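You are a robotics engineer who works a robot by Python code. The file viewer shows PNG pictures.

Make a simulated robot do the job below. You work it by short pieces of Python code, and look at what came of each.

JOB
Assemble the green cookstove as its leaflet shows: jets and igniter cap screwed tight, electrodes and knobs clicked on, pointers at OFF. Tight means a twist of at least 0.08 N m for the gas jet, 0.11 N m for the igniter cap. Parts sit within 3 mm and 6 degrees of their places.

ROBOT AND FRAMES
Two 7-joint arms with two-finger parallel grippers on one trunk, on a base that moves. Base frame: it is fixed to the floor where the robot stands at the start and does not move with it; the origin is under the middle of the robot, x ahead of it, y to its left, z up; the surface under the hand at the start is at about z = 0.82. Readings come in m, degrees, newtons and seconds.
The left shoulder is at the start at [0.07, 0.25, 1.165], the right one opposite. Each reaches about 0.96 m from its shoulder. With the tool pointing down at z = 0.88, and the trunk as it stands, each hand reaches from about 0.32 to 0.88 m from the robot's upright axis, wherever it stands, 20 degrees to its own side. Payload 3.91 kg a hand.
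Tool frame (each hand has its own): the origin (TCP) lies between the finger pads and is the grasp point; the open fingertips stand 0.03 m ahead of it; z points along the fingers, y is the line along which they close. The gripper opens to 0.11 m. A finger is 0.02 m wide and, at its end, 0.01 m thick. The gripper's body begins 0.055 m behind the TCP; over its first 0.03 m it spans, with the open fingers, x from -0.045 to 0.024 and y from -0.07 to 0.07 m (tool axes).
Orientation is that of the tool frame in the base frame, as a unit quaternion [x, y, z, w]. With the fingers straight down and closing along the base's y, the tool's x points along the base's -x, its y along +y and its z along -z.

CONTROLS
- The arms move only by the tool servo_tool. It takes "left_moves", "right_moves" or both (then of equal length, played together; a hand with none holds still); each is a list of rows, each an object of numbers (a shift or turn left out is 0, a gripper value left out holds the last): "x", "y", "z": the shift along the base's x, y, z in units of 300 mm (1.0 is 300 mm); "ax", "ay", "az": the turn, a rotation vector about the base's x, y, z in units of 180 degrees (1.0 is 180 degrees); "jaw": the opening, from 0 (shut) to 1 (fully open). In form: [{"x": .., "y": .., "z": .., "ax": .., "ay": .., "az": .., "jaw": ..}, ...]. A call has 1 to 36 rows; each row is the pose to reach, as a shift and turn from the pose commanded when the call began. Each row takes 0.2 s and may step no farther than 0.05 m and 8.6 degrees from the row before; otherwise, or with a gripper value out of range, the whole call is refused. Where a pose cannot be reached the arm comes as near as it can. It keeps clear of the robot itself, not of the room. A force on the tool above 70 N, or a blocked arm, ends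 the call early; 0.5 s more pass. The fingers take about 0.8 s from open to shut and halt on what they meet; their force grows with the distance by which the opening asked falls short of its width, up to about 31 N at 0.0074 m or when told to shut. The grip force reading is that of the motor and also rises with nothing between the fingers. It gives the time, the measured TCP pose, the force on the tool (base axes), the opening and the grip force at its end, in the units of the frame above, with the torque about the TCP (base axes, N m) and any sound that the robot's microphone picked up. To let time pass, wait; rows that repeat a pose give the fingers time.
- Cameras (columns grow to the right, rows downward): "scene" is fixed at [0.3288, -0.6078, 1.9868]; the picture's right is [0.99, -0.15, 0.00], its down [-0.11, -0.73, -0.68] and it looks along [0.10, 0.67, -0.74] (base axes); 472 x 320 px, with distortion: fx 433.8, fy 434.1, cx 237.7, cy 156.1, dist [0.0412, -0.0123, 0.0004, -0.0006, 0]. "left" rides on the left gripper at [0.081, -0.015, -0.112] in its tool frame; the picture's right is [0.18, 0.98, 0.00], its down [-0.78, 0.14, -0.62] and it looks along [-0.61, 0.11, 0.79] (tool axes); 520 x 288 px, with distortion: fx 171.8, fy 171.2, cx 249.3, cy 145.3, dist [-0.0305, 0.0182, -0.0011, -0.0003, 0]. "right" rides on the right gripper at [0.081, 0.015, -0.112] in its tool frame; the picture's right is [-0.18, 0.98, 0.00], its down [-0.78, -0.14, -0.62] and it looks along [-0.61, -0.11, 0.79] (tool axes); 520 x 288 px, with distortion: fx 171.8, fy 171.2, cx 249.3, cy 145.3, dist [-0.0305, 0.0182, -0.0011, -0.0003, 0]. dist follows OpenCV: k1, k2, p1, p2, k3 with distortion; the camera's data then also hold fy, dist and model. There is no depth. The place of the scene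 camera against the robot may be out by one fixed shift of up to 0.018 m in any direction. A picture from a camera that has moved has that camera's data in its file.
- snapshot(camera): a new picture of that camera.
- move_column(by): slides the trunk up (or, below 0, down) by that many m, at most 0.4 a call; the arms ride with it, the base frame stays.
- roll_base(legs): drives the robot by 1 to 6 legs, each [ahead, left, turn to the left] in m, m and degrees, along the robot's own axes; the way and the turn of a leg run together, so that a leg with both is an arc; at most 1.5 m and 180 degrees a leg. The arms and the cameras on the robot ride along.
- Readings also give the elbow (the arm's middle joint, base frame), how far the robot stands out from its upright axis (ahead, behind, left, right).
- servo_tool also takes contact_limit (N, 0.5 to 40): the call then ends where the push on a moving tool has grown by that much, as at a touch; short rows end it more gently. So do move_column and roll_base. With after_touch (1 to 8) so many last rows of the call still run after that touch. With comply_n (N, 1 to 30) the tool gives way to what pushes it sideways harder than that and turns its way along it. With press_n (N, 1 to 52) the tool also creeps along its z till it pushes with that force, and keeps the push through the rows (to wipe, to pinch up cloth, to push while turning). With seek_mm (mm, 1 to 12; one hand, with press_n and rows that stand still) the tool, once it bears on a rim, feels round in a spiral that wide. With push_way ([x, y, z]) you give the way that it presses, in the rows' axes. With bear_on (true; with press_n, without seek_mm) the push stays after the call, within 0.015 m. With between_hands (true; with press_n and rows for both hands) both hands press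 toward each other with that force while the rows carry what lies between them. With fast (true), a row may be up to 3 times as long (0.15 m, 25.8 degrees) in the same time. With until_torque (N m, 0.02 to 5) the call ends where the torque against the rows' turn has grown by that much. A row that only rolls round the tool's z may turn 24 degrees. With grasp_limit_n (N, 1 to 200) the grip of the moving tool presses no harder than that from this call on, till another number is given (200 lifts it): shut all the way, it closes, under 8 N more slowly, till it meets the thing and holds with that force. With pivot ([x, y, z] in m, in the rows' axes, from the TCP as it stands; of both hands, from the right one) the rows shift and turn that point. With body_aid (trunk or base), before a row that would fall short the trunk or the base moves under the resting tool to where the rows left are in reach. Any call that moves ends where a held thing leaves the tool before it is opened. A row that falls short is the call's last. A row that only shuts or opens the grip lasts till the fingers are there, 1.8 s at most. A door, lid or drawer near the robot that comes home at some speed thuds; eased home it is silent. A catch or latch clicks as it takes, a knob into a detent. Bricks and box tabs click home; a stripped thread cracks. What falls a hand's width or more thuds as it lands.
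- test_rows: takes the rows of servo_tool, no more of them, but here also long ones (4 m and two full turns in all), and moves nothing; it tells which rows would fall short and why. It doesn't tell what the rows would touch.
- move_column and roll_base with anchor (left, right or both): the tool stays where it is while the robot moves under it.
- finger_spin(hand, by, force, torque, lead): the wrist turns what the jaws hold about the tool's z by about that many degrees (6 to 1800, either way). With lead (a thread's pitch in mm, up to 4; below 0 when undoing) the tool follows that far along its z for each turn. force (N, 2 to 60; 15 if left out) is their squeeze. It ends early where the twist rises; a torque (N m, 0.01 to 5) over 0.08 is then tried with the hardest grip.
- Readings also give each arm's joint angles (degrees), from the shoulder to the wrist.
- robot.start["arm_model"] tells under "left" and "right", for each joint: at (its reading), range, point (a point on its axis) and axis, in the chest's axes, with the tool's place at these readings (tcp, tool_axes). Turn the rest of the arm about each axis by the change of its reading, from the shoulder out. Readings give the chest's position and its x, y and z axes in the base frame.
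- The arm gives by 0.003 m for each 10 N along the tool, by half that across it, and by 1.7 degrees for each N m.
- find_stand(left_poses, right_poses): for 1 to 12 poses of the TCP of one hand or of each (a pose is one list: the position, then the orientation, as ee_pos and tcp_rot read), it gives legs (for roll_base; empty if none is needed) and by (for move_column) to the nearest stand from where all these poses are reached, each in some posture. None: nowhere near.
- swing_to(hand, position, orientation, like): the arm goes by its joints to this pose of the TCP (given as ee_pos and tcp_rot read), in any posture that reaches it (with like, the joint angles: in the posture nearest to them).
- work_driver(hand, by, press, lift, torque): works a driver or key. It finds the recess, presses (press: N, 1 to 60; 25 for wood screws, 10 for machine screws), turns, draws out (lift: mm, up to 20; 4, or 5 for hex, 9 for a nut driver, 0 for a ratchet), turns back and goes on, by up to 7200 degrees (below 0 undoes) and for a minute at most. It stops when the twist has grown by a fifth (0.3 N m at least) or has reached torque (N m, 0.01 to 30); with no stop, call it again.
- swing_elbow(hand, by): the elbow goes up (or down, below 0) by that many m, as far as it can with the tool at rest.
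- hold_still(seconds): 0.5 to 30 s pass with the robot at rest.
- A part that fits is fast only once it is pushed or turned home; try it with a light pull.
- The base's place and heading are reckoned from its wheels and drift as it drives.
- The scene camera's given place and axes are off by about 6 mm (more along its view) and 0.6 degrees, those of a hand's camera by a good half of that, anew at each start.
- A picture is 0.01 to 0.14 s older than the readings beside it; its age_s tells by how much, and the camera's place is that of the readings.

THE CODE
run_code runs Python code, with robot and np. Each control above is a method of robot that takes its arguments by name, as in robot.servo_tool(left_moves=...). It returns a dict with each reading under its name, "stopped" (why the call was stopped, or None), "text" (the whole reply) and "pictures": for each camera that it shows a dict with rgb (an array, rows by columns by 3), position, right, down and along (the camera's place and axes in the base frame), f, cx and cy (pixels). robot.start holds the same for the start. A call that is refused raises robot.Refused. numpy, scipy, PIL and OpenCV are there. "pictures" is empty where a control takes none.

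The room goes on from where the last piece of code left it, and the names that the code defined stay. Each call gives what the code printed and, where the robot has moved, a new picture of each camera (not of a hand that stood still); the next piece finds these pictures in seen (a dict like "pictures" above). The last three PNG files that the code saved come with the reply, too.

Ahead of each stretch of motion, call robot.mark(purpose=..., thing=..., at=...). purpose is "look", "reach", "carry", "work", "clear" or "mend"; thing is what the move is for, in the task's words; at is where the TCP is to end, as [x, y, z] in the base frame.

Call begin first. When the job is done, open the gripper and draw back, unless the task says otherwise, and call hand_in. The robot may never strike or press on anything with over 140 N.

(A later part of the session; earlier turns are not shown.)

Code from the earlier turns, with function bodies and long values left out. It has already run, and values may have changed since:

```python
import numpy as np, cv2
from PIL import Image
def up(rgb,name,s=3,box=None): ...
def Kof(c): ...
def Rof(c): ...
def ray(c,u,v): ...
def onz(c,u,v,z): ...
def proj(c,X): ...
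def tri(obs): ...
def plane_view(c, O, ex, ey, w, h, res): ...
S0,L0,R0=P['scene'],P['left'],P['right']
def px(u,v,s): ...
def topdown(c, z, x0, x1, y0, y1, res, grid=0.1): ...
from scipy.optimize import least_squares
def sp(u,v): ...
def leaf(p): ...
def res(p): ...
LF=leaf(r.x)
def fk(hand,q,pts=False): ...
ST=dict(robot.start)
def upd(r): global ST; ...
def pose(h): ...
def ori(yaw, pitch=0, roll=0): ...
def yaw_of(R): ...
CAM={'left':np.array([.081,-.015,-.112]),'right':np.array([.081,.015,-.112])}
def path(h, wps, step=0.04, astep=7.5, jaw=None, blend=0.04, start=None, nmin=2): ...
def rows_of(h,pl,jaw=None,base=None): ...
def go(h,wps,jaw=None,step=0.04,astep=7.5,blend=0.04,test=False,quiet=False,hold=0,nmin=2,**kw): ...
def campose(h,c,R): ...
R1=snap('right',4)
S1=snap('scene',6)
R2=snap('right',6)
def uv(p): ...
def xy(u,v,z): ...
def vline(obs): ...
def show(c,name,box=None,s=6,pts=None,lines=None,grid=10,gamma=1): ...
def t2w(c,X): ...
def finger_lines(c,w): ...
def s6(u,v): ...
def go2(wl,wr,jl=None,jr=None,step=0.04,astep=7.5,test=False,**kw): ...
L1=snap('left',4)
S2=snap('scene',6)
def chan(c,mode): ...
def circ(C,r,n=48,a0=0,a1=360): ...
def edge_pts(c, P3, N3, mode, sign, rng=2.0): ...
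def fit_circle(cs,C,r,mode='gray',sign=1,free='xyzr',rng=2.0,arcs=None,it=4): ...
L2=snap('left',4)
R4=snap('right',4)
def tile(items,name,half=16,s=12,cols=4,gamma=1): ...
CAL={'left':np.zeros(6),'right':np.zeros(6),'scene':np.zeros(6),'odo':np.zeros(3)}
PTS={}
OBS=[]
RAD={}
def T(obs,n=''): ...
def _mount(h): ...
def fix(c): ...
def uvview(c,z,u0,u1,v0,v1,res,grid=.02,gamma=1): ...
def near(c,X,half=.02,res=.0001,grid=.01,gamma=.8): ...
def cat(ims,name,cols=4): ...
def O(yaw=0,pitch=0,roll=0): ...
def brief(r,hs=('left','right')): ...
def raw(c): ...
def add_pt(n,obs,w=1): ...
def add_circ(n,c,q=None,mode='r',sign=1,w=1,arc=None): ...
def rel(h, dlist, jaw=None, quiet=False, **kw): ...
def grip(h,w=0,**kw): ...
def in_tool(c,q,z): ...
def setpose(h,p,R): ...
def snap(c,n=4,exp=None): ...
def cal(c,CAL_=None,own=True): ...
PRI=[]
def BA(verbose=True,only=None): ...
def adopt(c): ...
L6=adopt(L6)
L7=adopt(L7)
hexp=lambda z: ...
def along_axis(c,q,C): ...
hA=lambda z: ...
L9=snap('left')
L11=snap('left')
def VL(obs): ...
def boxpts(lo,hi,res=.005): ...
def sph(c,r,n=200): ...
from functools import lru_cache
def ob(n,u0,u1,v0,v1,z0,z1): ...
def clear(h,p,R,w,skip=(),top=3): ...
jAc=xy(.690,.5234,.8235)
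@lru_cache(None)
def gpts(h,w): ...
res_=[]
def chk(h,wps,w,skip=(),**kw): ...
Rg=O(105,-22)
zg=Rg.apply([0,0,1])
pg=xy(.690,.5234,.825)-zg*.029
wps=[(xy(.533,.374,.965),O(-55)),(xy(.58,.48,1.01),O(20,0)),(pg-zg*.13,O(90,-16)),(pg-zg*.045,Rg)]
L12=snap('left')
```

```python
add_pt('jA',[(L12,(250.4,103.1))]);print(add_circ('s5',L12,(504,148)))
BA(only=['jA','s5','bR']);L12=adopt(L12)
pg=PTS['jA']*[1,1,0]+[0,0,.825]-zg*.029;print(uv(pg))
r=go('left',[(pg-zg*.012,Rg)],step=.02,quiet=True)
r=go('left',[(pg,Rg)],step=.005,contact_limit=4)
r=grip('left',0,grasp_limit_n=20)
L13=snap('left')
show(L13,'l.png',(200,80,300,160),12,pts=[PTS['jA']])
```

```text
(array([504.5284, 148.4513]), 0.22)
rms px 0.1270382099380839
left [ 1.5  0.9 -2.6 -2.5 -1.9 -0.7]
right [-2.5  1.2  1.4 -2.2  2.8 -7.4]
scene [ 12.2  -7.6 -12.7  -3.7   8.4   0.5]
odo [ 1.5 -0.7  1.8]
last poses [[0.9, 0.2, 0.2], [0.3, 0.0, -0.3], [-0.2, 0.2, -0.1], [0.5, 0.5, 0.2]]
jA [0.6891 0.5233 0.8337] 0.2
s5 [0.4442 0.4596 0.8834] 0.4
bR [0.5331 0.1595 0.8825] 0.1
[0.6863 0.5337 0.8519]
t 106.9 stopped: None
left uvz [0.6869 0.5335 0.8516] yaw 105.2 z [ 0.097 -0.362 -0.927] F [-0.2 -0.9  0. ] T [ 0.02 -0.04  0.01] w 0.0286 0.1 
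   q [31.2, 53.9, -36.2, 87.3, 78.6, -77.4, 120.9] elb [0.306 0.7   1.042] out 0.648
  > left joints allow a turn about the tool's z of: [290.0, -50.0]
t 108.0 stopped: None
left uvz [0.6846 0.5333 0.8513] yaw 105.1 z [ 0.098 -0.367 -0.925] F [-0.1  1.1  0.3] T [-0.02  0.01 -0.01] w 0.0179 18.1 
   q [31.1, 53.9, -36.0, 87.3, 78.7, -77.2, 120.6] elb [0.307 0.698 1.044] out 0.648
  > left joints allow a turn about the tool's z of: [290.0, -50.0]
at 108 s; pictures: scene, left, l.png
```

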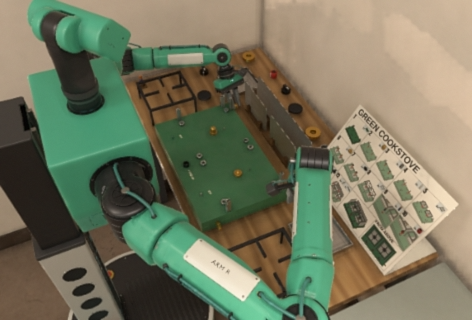

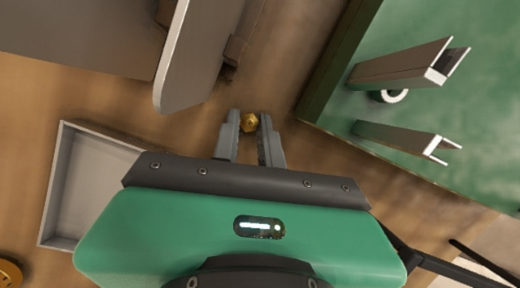

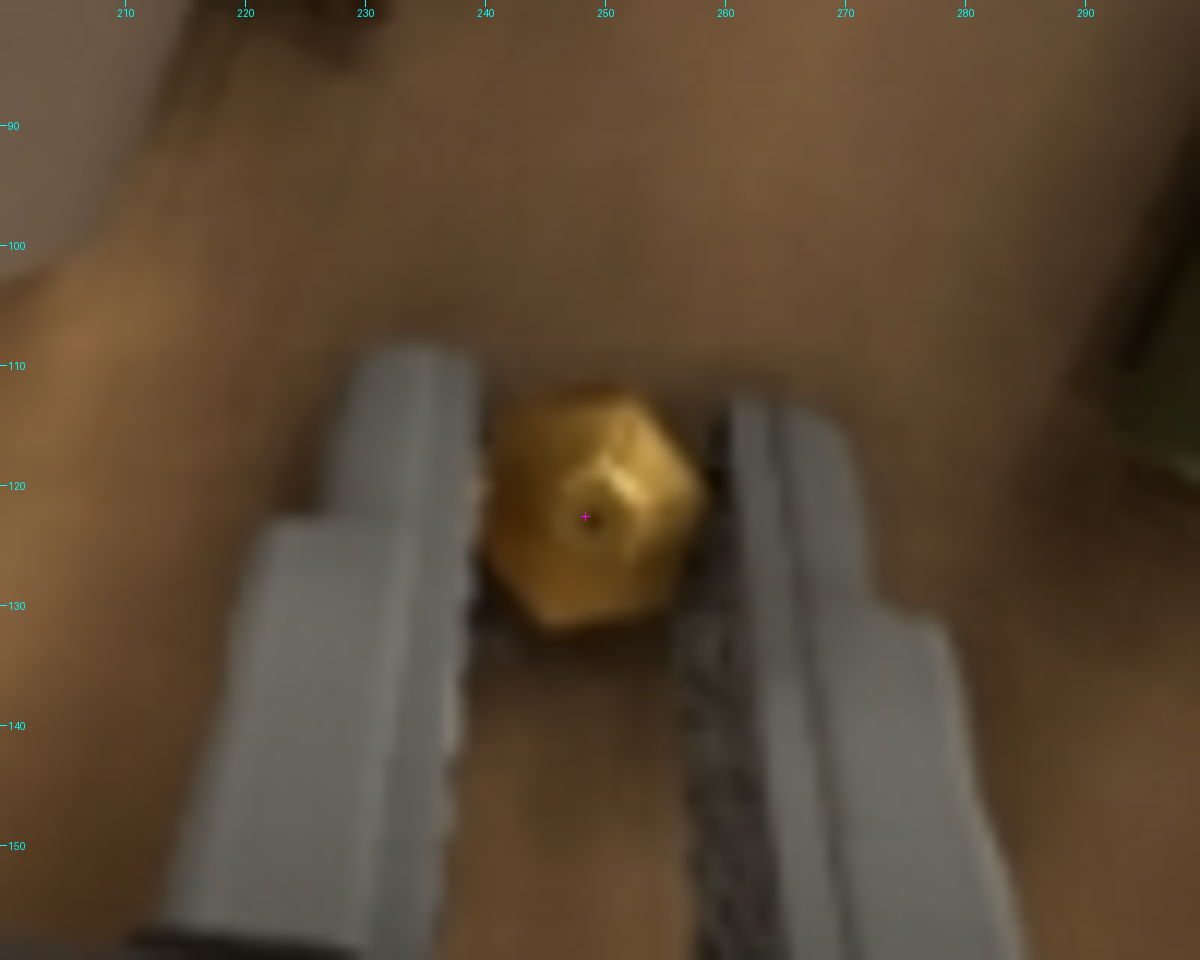

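```python
def w2t(c,X): return c['tcp'][1].inv().apply(np.array(X)-c['tcp'][0])
top=onz(L13,249,122.7,.8337);jt=w2t(L13,top*[1,1,0]+[0,0,.8145]);jtop=w2t(L13,top);print(jt,jtop)
p0=pose('left')[0];Rp=O(70,-22)
pp=PTS['bR']+[0,0,.004]-Rp.apply(jt)
wps=[(p0+[0,0,.004]-zg*.01,Rg),(p0-zg*.125,Rg),(xy(.56,.33,1.0),O(85,-22)),(pp+[0,0,.032],Rp)]
chk('left',wps,.018,blend=.05);go('left',wps,test=True)
robot.mark(purpose='carry',thing='gas jet',at=pp.tolist())
r=go('left',wps,blend=.05)
L14=snap('left')
show(L14,'l.png',(200,70,300,150),12,pts=[PTS['bR']])
```

```text
[-0.0037  0.0003  0.0386] [0.0036 0.0003 0.0208]
16 rows; min clearance [(0.0172, 'tips', 'pSL', 5), (0.0196, 'fing', 'sideL', 0), (0.0217, 'tips', 'pBL', 6)]
16 every row is in reach
t 112.4 stopped: None
left uvz [0.5364 0.1682 0.9563] yaw 70.4 z [-0.127 -0.349 -0.929] F [-0.1  0.9 -0.1] T [-0.    0.02  0.  ] w 0.0179 17.8 
   q [44.5, 27.3, -55.5, 117.8, 70.3, -96.7, 144.7] elb [0.428 0.554 0.996] out 0.499
  > left joints allow a turn about the tool's z of: [320.0, -30.0]
at 112 s; pictures: scene, left, l.png
```

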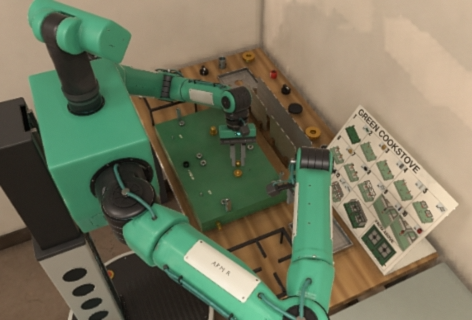

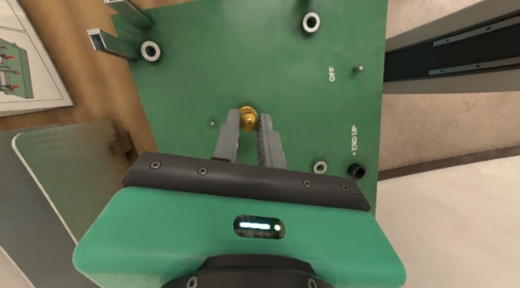

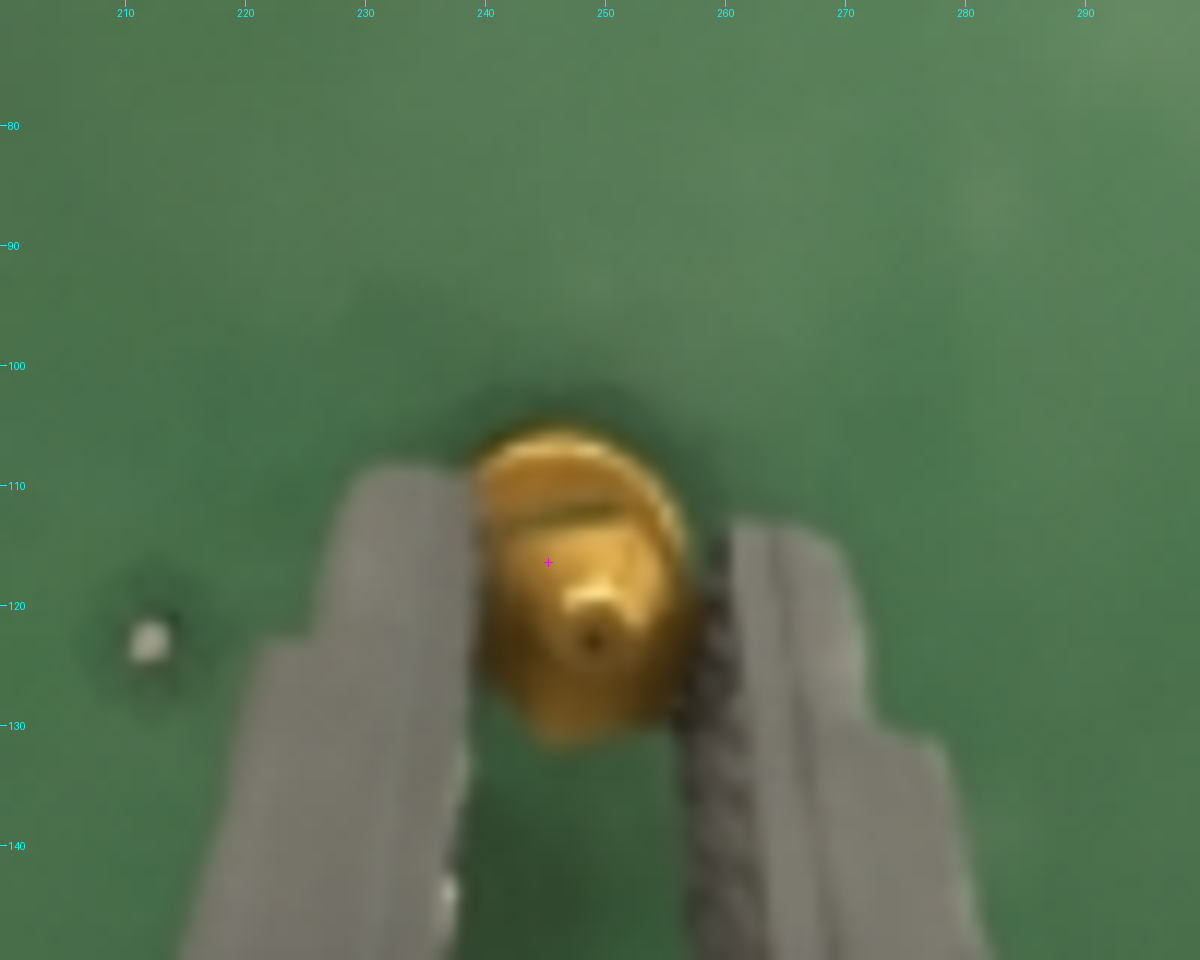

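```python
r=upd(robot.swing_elbow(hand='left',by=.11));brief(r,('left',))
L15=snap('left')
PTS['s8']=xy(.4445,.071,.883);RAD['s8']=.0096
for c in (L14,L15): print(add_circ('s4',c),add_circ('s8',c),add_circ('s7',c),add_circ('bR',c,None,'rg',1,arc=(190,290),w=.5))
print(add_circ('s7',S1,s6(439,737)))
tile([(L15,(212,123)),(L15,(359,68)),(L15,(356,171)),(L15,(248,120))],'a.png',gamma=.7)
add_pt('pR',[(L14,(211.9,123.0)),(L2,(26.8,26.2)),(L1,px(702,261,3))])
BA(only=['bR','pR','s4','s7','s8'])
```

```text
t 113.7 stopped: None
left uvz [0.5357 0.1688 0.9574] yaw 69.8 z [-0.129 -0.348 -0.929] F [ 0.6 -0.2 -0.3] T [ 0.02  0.03 -0.04] w 0.0179 17.8 
   q [65.9, 34.9, -80.6, 118.0, 81.1, -75.9, 149.5] elb [0.475 0.597 1.108] out 0.535
(array([150.0642,  50.7683]), 0.1) (array([310.9161,  21.9209]), 0.3) (array([319.9287, 167.3458]), 0.14) (array([245.7007, 116.3256]), 0.08)
(array([149.5701,  51.3166]), 0.11) (array([310.5359,  20.4424]), 0.22) (array([320.853 , 167.0225]), 0.13) (array([245.7842, 116.1641]), 0.09)
(array([202.7264, 162.1335]), 0.3)
rms px 0.12126600051203683
left [ 1.4  0.9 -2.6 -2.5 -1.6 -0.5]
right [-2.6  1.3  1.4 -2.2  3.4 -7.4]
scene [ 11.7  -7.6 -13.1  -3.5   8.5   0.1]
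odo [ 1.4 -0.7  1.6]
last poses [[-0.2, 0.2, -0.2], [0.4, 0.5, 0.2], [0.1, -0.2, 0.6], [0.2, 0.1, -0.4]]
bR [0.5328 0.1595 0.8825] 0.2
pR [0.5744 0.1597 0.8833] 0.2
s4 [0.6209 0.0714 0.8827] 0.2
s7 [0.4448 0.2468 0.8845] 0.1
s8 [0.4561 0.079  0.9096] 0.1
at 114 s; pictures: scene, a.png
```

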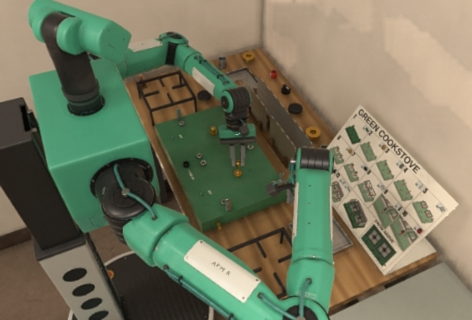

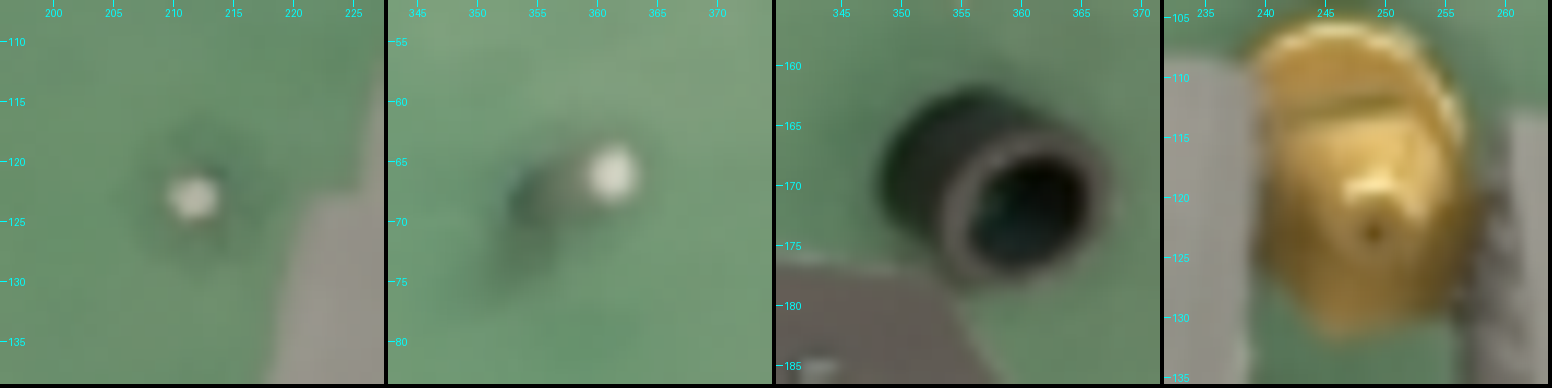

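```python
SK=['s%d'%i for i in range(1,9)]
PRI[:]=[(lambda Pp:np.array([Pp[k][2] for k in SK[1:]]+[Pp['bL'][2],Pp['bR'][2]])/.0003-Pp['s1'][2]/.0003,SK+['bL','bR'])]
PTS['s8']=xy(.4445,.071,.883)
add_pt('kR',[(L15,(361.3,66.2)),(L11,(74.5,194.6))]);add_pt('kL',[(L9,(118.2,138.1)),(L7,(404.3,98.1)),(L6,(383.3,89.2))])
PTS['bat']=xy(.3905,.266,.887);RAD['bat']=.0082
for c,q in [(L15,(360.6,172.4)),(L11,(75.3,129.1))]: print(add_circ('bat',c,q,'gray',-1))
BA(only=['bR','pR','s8','kL','kR','bat'])
L15=adopt(L15)
pp=PTS['bR']+[0,0,.004]-Rp.apply(jt);print(uv(pp),uv(pose('left')[0]))
r=go('left',[(pp+[0,0,.02],Rp),(pp+[0,0,.009],Rp)],step=.015,quiet=True)
r=rel('left',[(0,0,-.002*i) for i in range(1,8)],contact_limit=3)
L16=snap('left');print(uv(t2w(L16,jt)))
show(L16,'l.png',(225,90,275,140),20,lines=[circ(PTS['bR'],.013,40,0,359.9)])
```

```text
(array([360.5822, 172.6617]), 0.49)
(array([ 75.7454, 129.6009]), 0.51)
rms px 0.12040292993303242
left [ 1.4  1.1 -2.6 -1.9 -1.4  0.1]
right [-2.5  1.3  1.4 -2.1  3.2 -7.3]
scene [ 10.1  -6.8 -12.1  -4.4   7.4  -0.3]
odo [ 1.6 -0.8  2. ]
last poses [[-0.6, 0.2, 0.2], [0.4, 0.4, 0.2], [0.2, -0.2, 0.5], [0.3, 0.1, -0.6]]
bR [0.5328 0.1594 0.8831] 0.2
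pR [0.5744 0.1595 0.8834] 0.2
s8 [0.4445 0.0714 0.8832] 0.1
kL [0.3903 0.4033 0.8873] 0.1
kR [0.39   0.1276 0.8866] 0.0
bat [0.391  0.266  0.8881] 0.1
[0.5369 0.1696 0.9243] [0.5364 0.1689 0.9559]
t 116.5 stopped: stopped in row 6 (left hand): the force on the tool changed by as much as was asked; the commanded pose now lies on the row's line, as far along as the tool got
left uvz [0.5361 0.1696 0.9239] yaw 70.3 z [-0.128 -0.351 -0.927] F [-0.7  1.2 -0.4] T [ 0.   -0.03  0.03] w 0.0179 18.2 
   q [63.0, 34.9, -81.9, 116.3, 78.3, -73.9, 148.1] elb [0.467 0.595 1.092] out 0.534
  > left joints allow a turn about the tool's z of: [320.0, -20.0]
  > stopped in row 6 (left hand): the force on the tool changed by as much as was asked; the commanded pose now lies on the row's line, as far along as the tool got
[0.532  0.1588 0.8875]
at 116 s; pictures: scene, left, l.png
```

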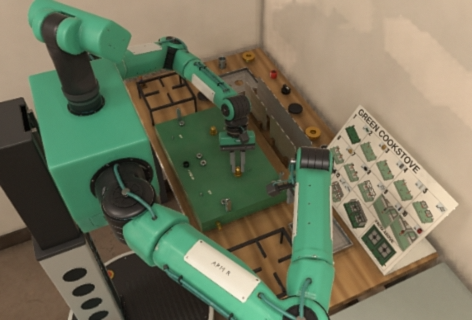

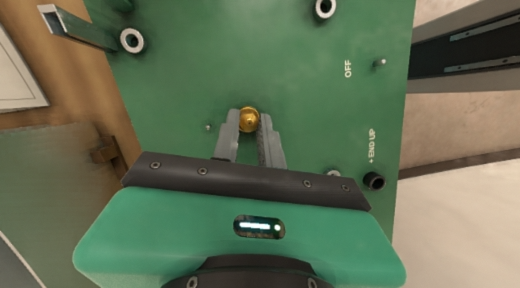

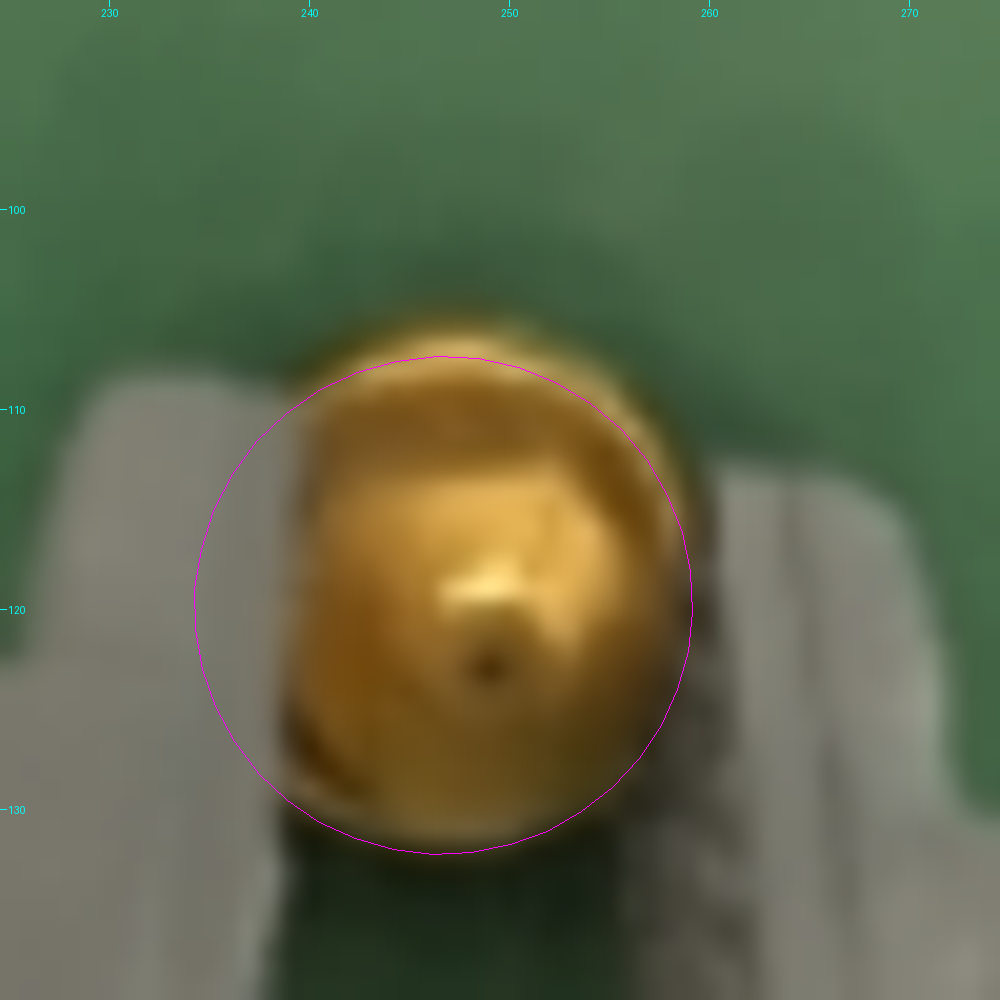

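```python
robot.mark(purpose='work',thing='gas jet',at=(PTS['bR']*[1,1,0]+[0,0,.9225]).tolist())
r=grip('left',.028,quiet=True)
tg=PTS['bR']*[1,1,0]+[0,0,.9228]
r=go('left',[(tg,O(70))],astep=6)
L17=snap('left')
print(add_circ('s4',L17),add_circ('s8',L17));BA(False);L17=adopt(L17);print(uv(L17['tcp'][0]),w2t(L17,PTS['bR']))
show(L17,'l.png',(215,85,285,145),16,lines=[circ(PTS['bR'],.013,40,0,359.9)],pts=[PTS['bR']+[0,0,.0245]])
```

```text
t 118.5 stopped: None
left uvz [0.5312 0.159  0.923 ] yaw 70.1 z [ 0.003 -0.001 -1.   ] F [ 0.4 -0.8  0. ] T [-0.01 -0.03  0.02] w 0.028 0.1 
   q [69.7, 24.3, -89.4, 115.7, 69.5, -90.9, 161.0] elb [0.512 0.53  1.115] out 0.458
  > left joints allow a turn about the tool's z of: [340.0, -20.0]
numpy/_core/fromnumeric.py:3860: RuntimeWarning: Mean of empty slice.
  return _methods._mean(a, axis=axis, dtype=dtype,
numpy/_core/_methods.py:144: RuntimeWarning: invalid value encountered in scalar divide
  ret = ret.dtype.type(ret / rcount)
Traceback (most recent call last):
  File "code44", line 7, in <module>
    print(add_circ('s4',L17),add_circ('s8',L17));BA(False);L17=adopt(L17);print(uv(L17['tcp'][0]),w2t(L17,PTS['bR']))
                             ~~~~~~~~^^^^^^^^^^
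  File "code20", line 7, in add_circ
    def add_circ(n,c,q=None,mode='r',sign=1,w=1,arc=None): return _add(n,raw(c),q,mode,sign,w,arc)
                                                                  ~~~~^^^^^^^^^^^^^^^^^^^^^^^^^^^^
  File "code14", line 22, in add_circ
    p,e=fit_circle([cc],C,RAD[n],mode,sign,'xy',arcs=[arc] if arc else None);q=proj(cc,p[:3])[0]
        ~~~~~~~~~~^^^^^^^^^^^^^^^^^^^^^^^^^^^^^^^^^^^^^^^^^^^^^^^^^^^^^^^^^^
  File "code11", line 33, in fit_circle
    o=least_squares(res,p[idx],loss='soft_l1',f_scale=.25,x_scale=1e-3);p[idx]=o.x;rng=max(rng*.7,1.2)
ValueError: Residuals are not finite in the initial point.
at 118 s; pictures: scene, left
```

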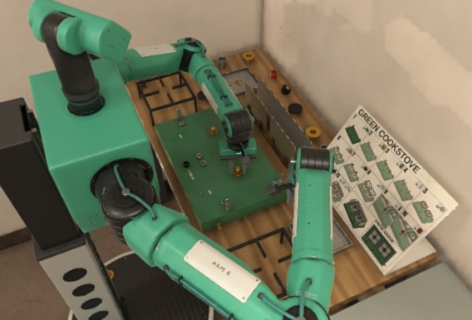

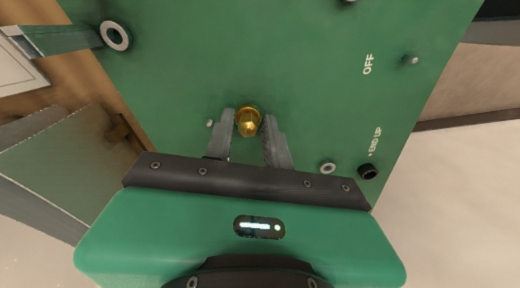

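```python
def free_px(c,q,m=6):
    u,v=q
    if u<m+2 or u>518-m or v<m+2 or v>280: return False
    uu=u if c['hand']=='left' else 496-u
    if 70-m<uu<412+m:
        edge=151+(uu-143)*.128 if uu>=143 else 151+(143-uu)*1.45
        if uu>353: edge=178+(uu-353)*1.6
        if v>edge-m: return False
    w=c.get('w',.11)
    for s in(-1,1):
        Pp=proj(c,t2w(c,[[a,s*(w/2+b),z] for a in(-.01,.01) for b,z in((0,.032),(.01,.032),(.018,.01),(0,-.055),(.02,-.055))]))
        if cv2.pointPolygonTest(cv2.convexHull(Pp.astype(np.float32)),(float(u),float(v)),True)>-m: return False
    return True
def locate(c,keys=None,extra=(),verbose=True,adopt_=True):
    c=cal(c);got=[]
    for k in (SK if keys is None else keys):
        q=proj(c,PTS[k])[0];rp=np.abs(proj(c,circ(PTS[k],RAD[k],8))-q).max()
        if not free_px(c,q,rp+1): continue
        try: p,e=fit_circle([c],PTS[k],RAD[k],'r',1,'xy',rng=3)
        except Exception: continue
        if e<.32: OBS.append((k,raw(c),proj(c,p[:3])[0],1));got.append(k)
    for k,q in extra: OBS.append((k,raw(c),np.array(q,float),1));got.append(k)
    oo=[o for o in OBS if o[1] is raw(c)]
    if oo:
        def res(x):
            K=dict(CAL);K[id(raw(c))]=x
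            return np.r_[((proj(cal(c,K),[PTS[o[0]] for o in oo])-[o[2] for o in oo])*np.array([o[3] for o in oo])[:,None]/.3).ravel(),x/np.r_[[.0007]*3,[.0014]*3]]
        o=least_squares(res,np.zeros(6),x_scale=1e-3,loss='soft_l1',f_scale=2,diff_step=None);CAL[id(raw(c))]=o.x
        if verbose: print('located',got,'shift mm',(uv(o.x[:3])*1000).round(1),'res',np.abs(o.fun[:-6]).max().round(1)*.3)
    return adopt(c) if adopt_ else cal(c)
OBS[:]=[o for o in OBS if o[1] is not raw(L17)]
L17=locate(L17);print(uv(L17['tcp'][0]),w2t(L17,PTS['bR']))
show(L17,'l.png',(215,85,285,145),16,lines=[circ(PTS['bR'],.013,40,0,359.9)],pts=[PTS['bR']+[0,0,.0245]])
```

```text
located ['s4'] shift mm [-0.2 -1.9  0. ] res 0.12
[0.5312 0.157  0.9231] [-0.0029 -0.0005  0.04  ]
at 118 s; pictures: l.png
```

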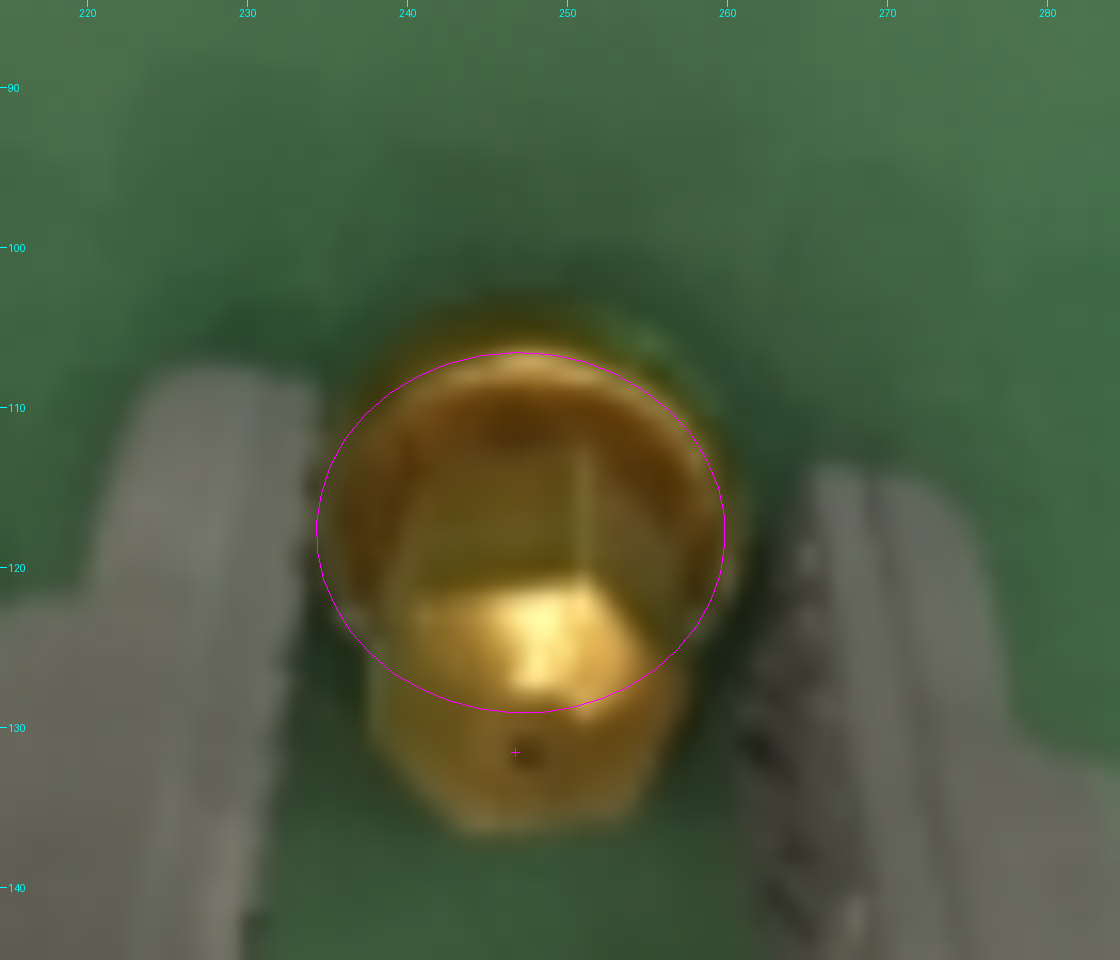

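```python
r=go('left',[(PTS['bR']*[1,1,0]+[0,0,.9228],O(70))],quiet=True)
r=grip('left',0,grasp_limit_n=10)
r=rel('left',[(0,0,0,-a) for a in np.cumsum([10,16]+[20]*13+[14])],press_n=3,comply_n=2,until_torque=.07)
L18=locate(snap('left'));print(uv(L18['tcp'][0]),w2t(L18,PTS['bR']))
show(L18,'l.png',(215,85,285,145),16,lines=[circ(PTS['bR'],.013,40,0,359.9)],pts=[PTS['bR']+[0,0,.0245]])
```

```text
t 120.3 stopped: None
left uvz [0.5321 0.162  0.9229] yaw 69.9 z [ 0.001  0.003 -1.   ] F [-0.4  2.   0.2] T [-0.01 -0.02 -0.05] w 0.018 9.1 
   q [69.7, 24.5, -89.3, 115.5, 69.8, -91.0, 160.5] elb [0.515 0.534 1.117] out 0.46
  > left joints allow a turn about the tool's z of: [330.0, -20.0]
t 124.0 stopped: None
left uvz [0.5314 0.1606 0.9211] yaw 129.7 z [-0.001  0.01  -1.   ] F [1.1 4.4 1.4] T [0.07 0.   0.01] w 0.018 8.5 
   q [87.3, 21.6, -108.4, 115.4, 79.0, -74.2, -134.4] elb [0.545 0.516 1.218] out 0.452
  > left joints allow a turn about the tool's z of: [40.0, -320.0]
located ['s1', 's2', 's3'] shift mm [ 0.  -0.3 -0.2] res 0.24
[0.5322 0.1602 0.9206] [0.0013 0.0002 0.0375]
at 124 s; pictures: scene, left, l.png
```

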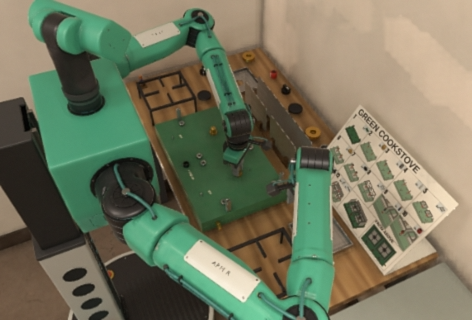

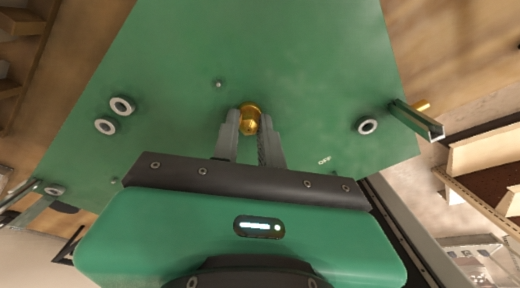

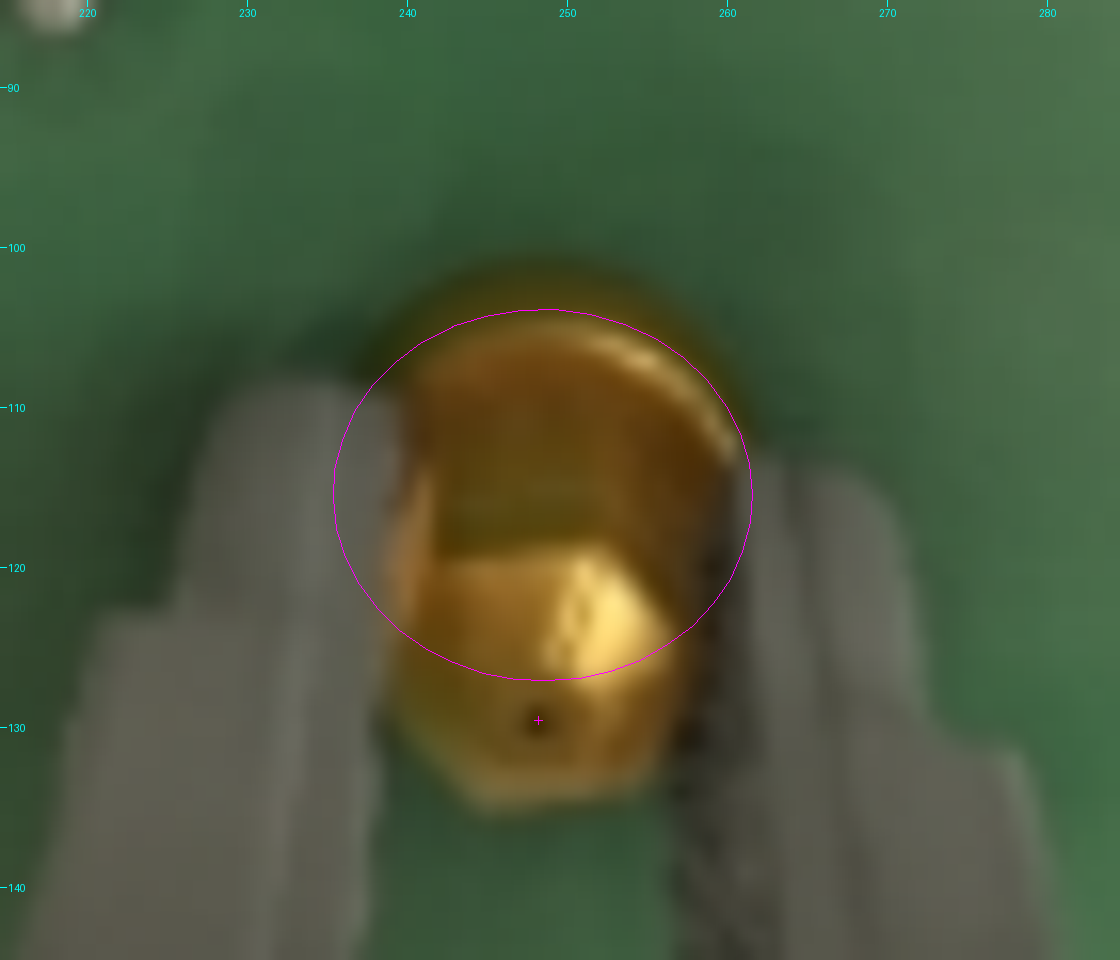

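```python
STK=np.cumsum([12,20]+[23]*11+[15])
def stroke(h,wopen,ang=STK,tq=.07,press=3):
    rows=[dict(jaw=wopen/.11)]+[dict(az=float(a)/180,jaw=wopen/.11) for a in ang]+[dict(az=float(ang[-1])/180,jaw=0)]
    r=upd(robot.servo_tool(**{h+'_moves':rows}));print('regrip',uv(pose(h)[0]),ST[h+'_grip_width'],uv(ST[h+'_force']).round(1),r['stopped'])
    return rel(h,[(0,0,0,-float(a)) for a in ang],press_n=press,comply_n=2,until_torque=tq)
for i in range(2):
    r=stroke('left',.028)
    if r['stopped']: break
L19=locate(snap('left'));print(uv(L19['tcp'][0]),w2t(L19,PTS['bR']))
show(L19,'l.png',(215,85,285,145),16,lines=[circ(PTS['bR'],.013,40,0,359.9)],pts=[PTS['bR']+[0,0,.0205]])
```

```text
regrip [0.5322 0.1602 0.9196] 0.018 [ 1.5 -2.4  1.2] None
t 133.2 stopped: None
left uvz [0.5328 0.1598 0.9173] yaw 129.8 z [ 0.  0. -1.] F [ 2.4 -4.   2.7] T [-0.03 -0.01  0.01] w 0.018 8.6 
   q [84.2, 22.5, -105.7, 115.2, 76.9, -76.2, -135.2] elb [0.542 0.521 1.203] out 0.456
  > left joints allow a turn about the tool's z of: [40.0, -320.0]
regrip [0.5321 0.1592 0.9182] 0.018 [-2.2 -0.4  1.7] None
t 141.7 stopped: None
left uvz [0.5326 0.16   0.9178] yaw 129.8 z [ 0.005  0.004 -1.   ] F [ 1.5 -3.3  1.3] T [-0.04 -0.06  0.06] w 0.0179 7.9 
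   q [81.6, 23.1, -102.9, 115.3, 75.4, -79.0, -135.7] elb [0.537 0.524 1.188] out 0.458
  > left joints allow a turn about the tool's z of: [30.0, -320.0]
located ['s1', 's2', 's3'] shift mm [ 0.7 -0.7 -0.3] res 0.24
[0.5333 0.1592 0.9171] [-0.0005  0.0004  0.034 ]
at 142 s; pictures: scene, left, l.png
```

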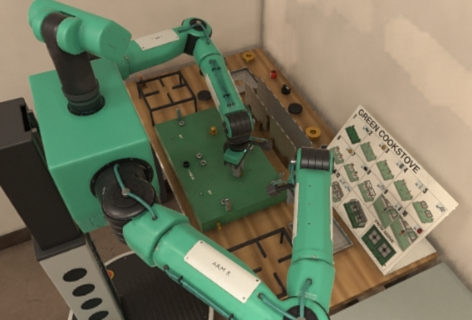

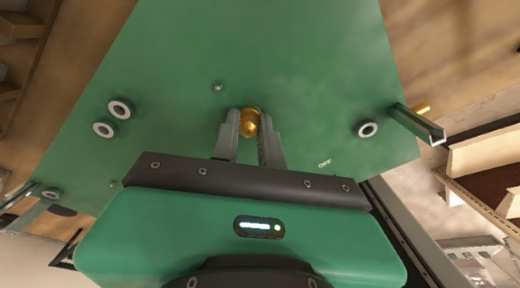

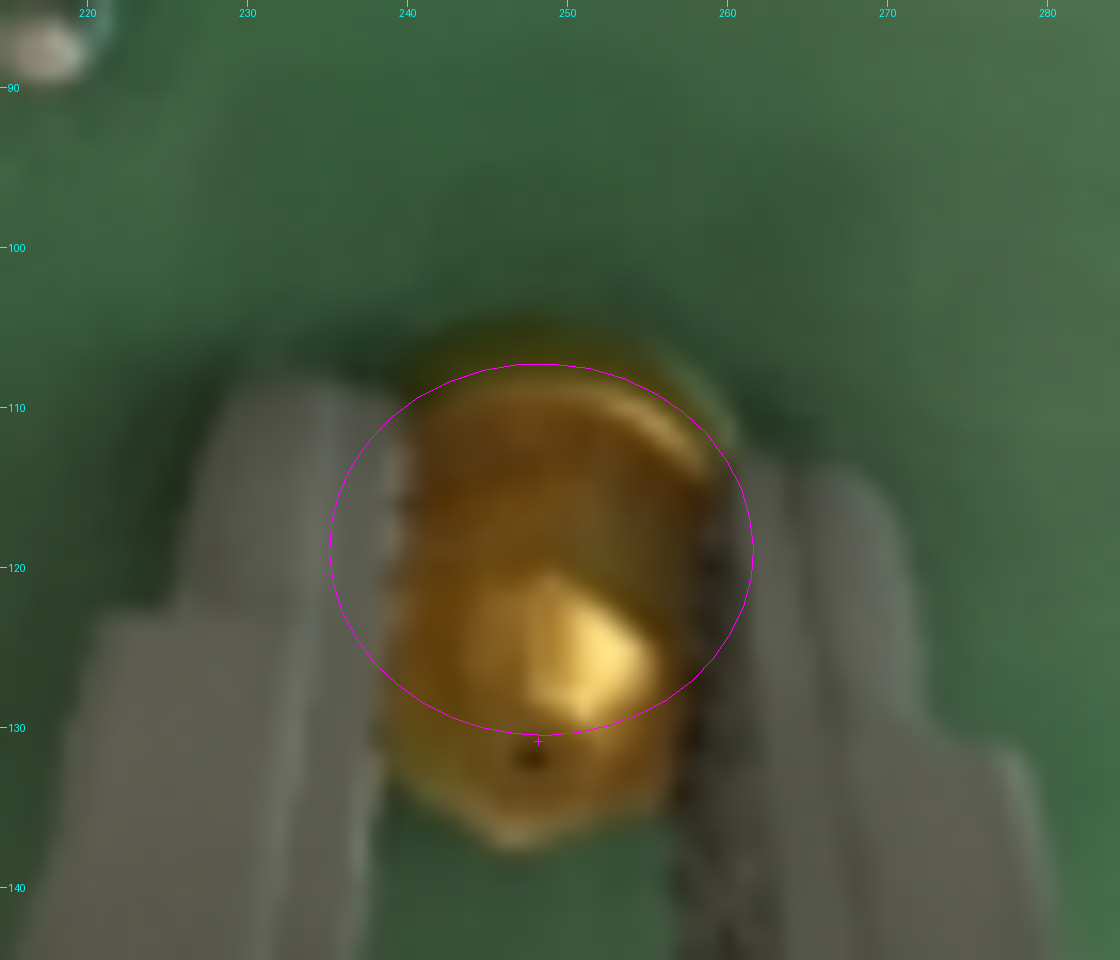

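```python
r=grip('left',.027,quiet=True)
r=rel('left',[(0,0,.0015),(0,0,.003)],quiet=True,grasp_limit_n=20)
r=upd(robot.finger_spin(hand='left',by=540,force=15,torque=.12,lead=1.25));brief(r,('left',))
L20=locate(snap('left'));print(uv(L20['tcp'][0]),w2t(L20,PTS['bR']))
show(L20,'l.png',(215,85,285,145),16,lines=[circ(PTS['bR'],.013,40,0,359.9)],pts=[PTS['bR']+[0,0,.0205]])
```

```text
t 170.1 stopped: the twist at the wrist rose to the torque asked for
left uvz [0.5332 0.1613 0.9192] yaw -73.1 z [-0.011  0.003 -1.   ] F [ 0.8 -0.4 -0.4] T [-0.01 -0.04  0.  ] w 0.029 0.0 
   q [62.2, 23.9, -81.9, 114.9, 65.8, -97.2, 14.5] elb [0.498 0.528 1.072] out 0.461
  > fingers rolled: 194.0
  > strokes: 4
  > stopped: the twist at the wrist rose to the torque asked for
located ['s2', 's3'] shift mm [ 0.2 -0.1  0.2] res 0.06
[0.5329 0.1607 0.9194] [-0.0014 -0.0001  0.0363]
at 170 s; pictures: scene, left, l.png
```

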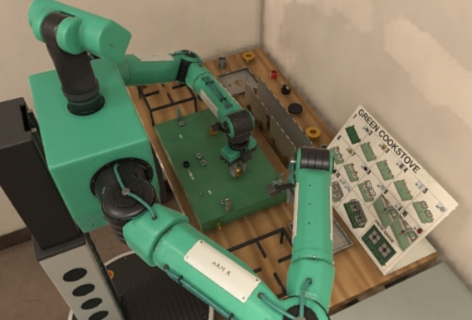

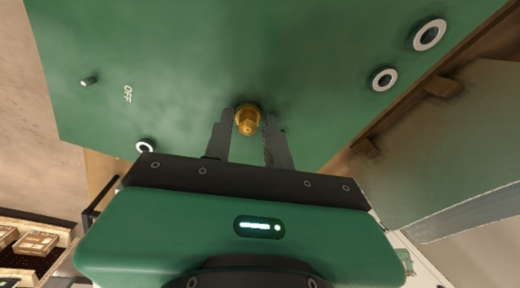

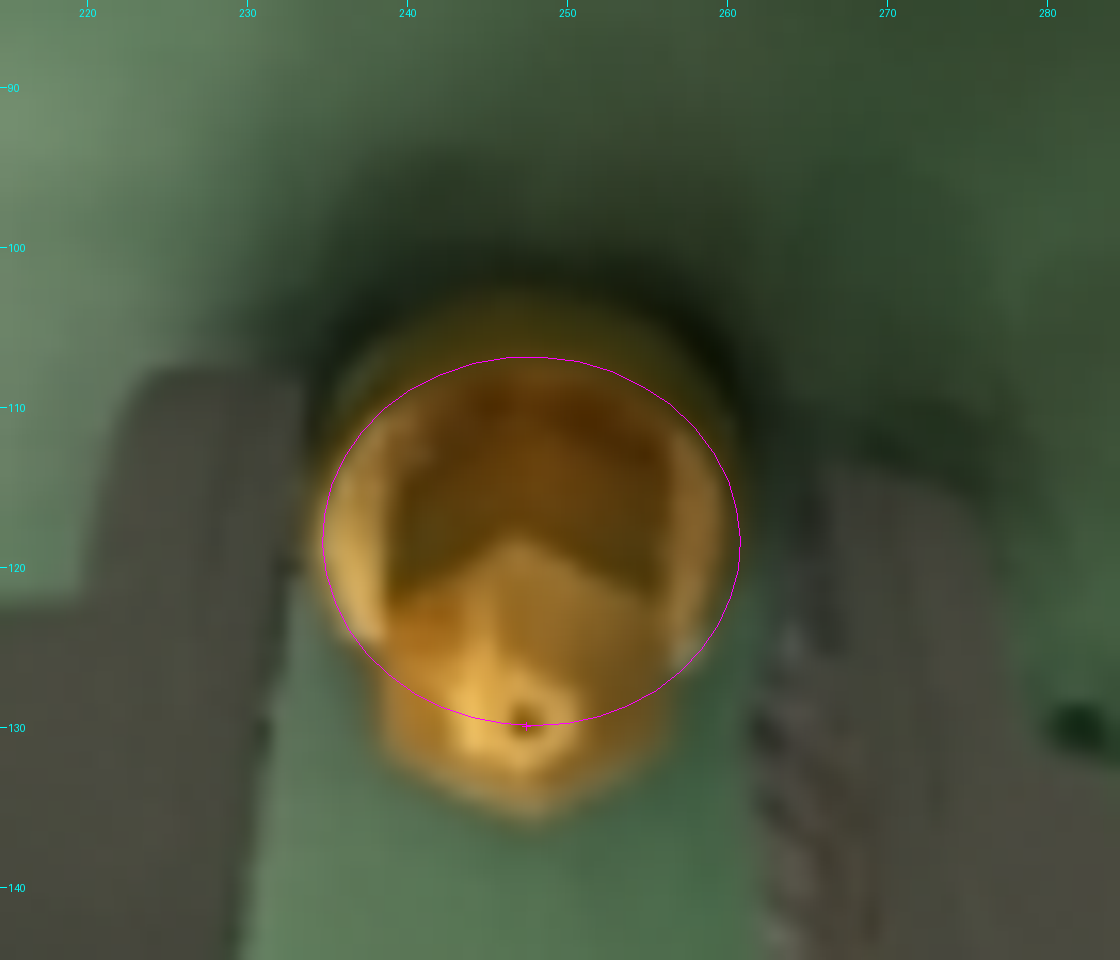

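```python
S5=snap('scene',6)
tile([(cal(L0),px(1268,328,3)),(cal(L2),(361,158)),(cal(S5),(222,63)),(cal(R0),px(1085,378,3)),(cal(R4),px(1150,487,3)),(cal(S2),(323,148)),(cal(R2),(478,45)),(cal(R1),(305,150))],'a.png',half=19,s=10,gamma=.7)
show(cal(L12),'b.png',(0,0,130,288),4,gamma=.7)
Image.fromarray(plane_view(R1,LF[3]-LF[4]*.16-LF[5]*.04,-LF[4],-LF[5],.1,.1,0.00012)).save('c.png')
```

```text
at 170 s; pictures: a.png, b.png, c.png
```

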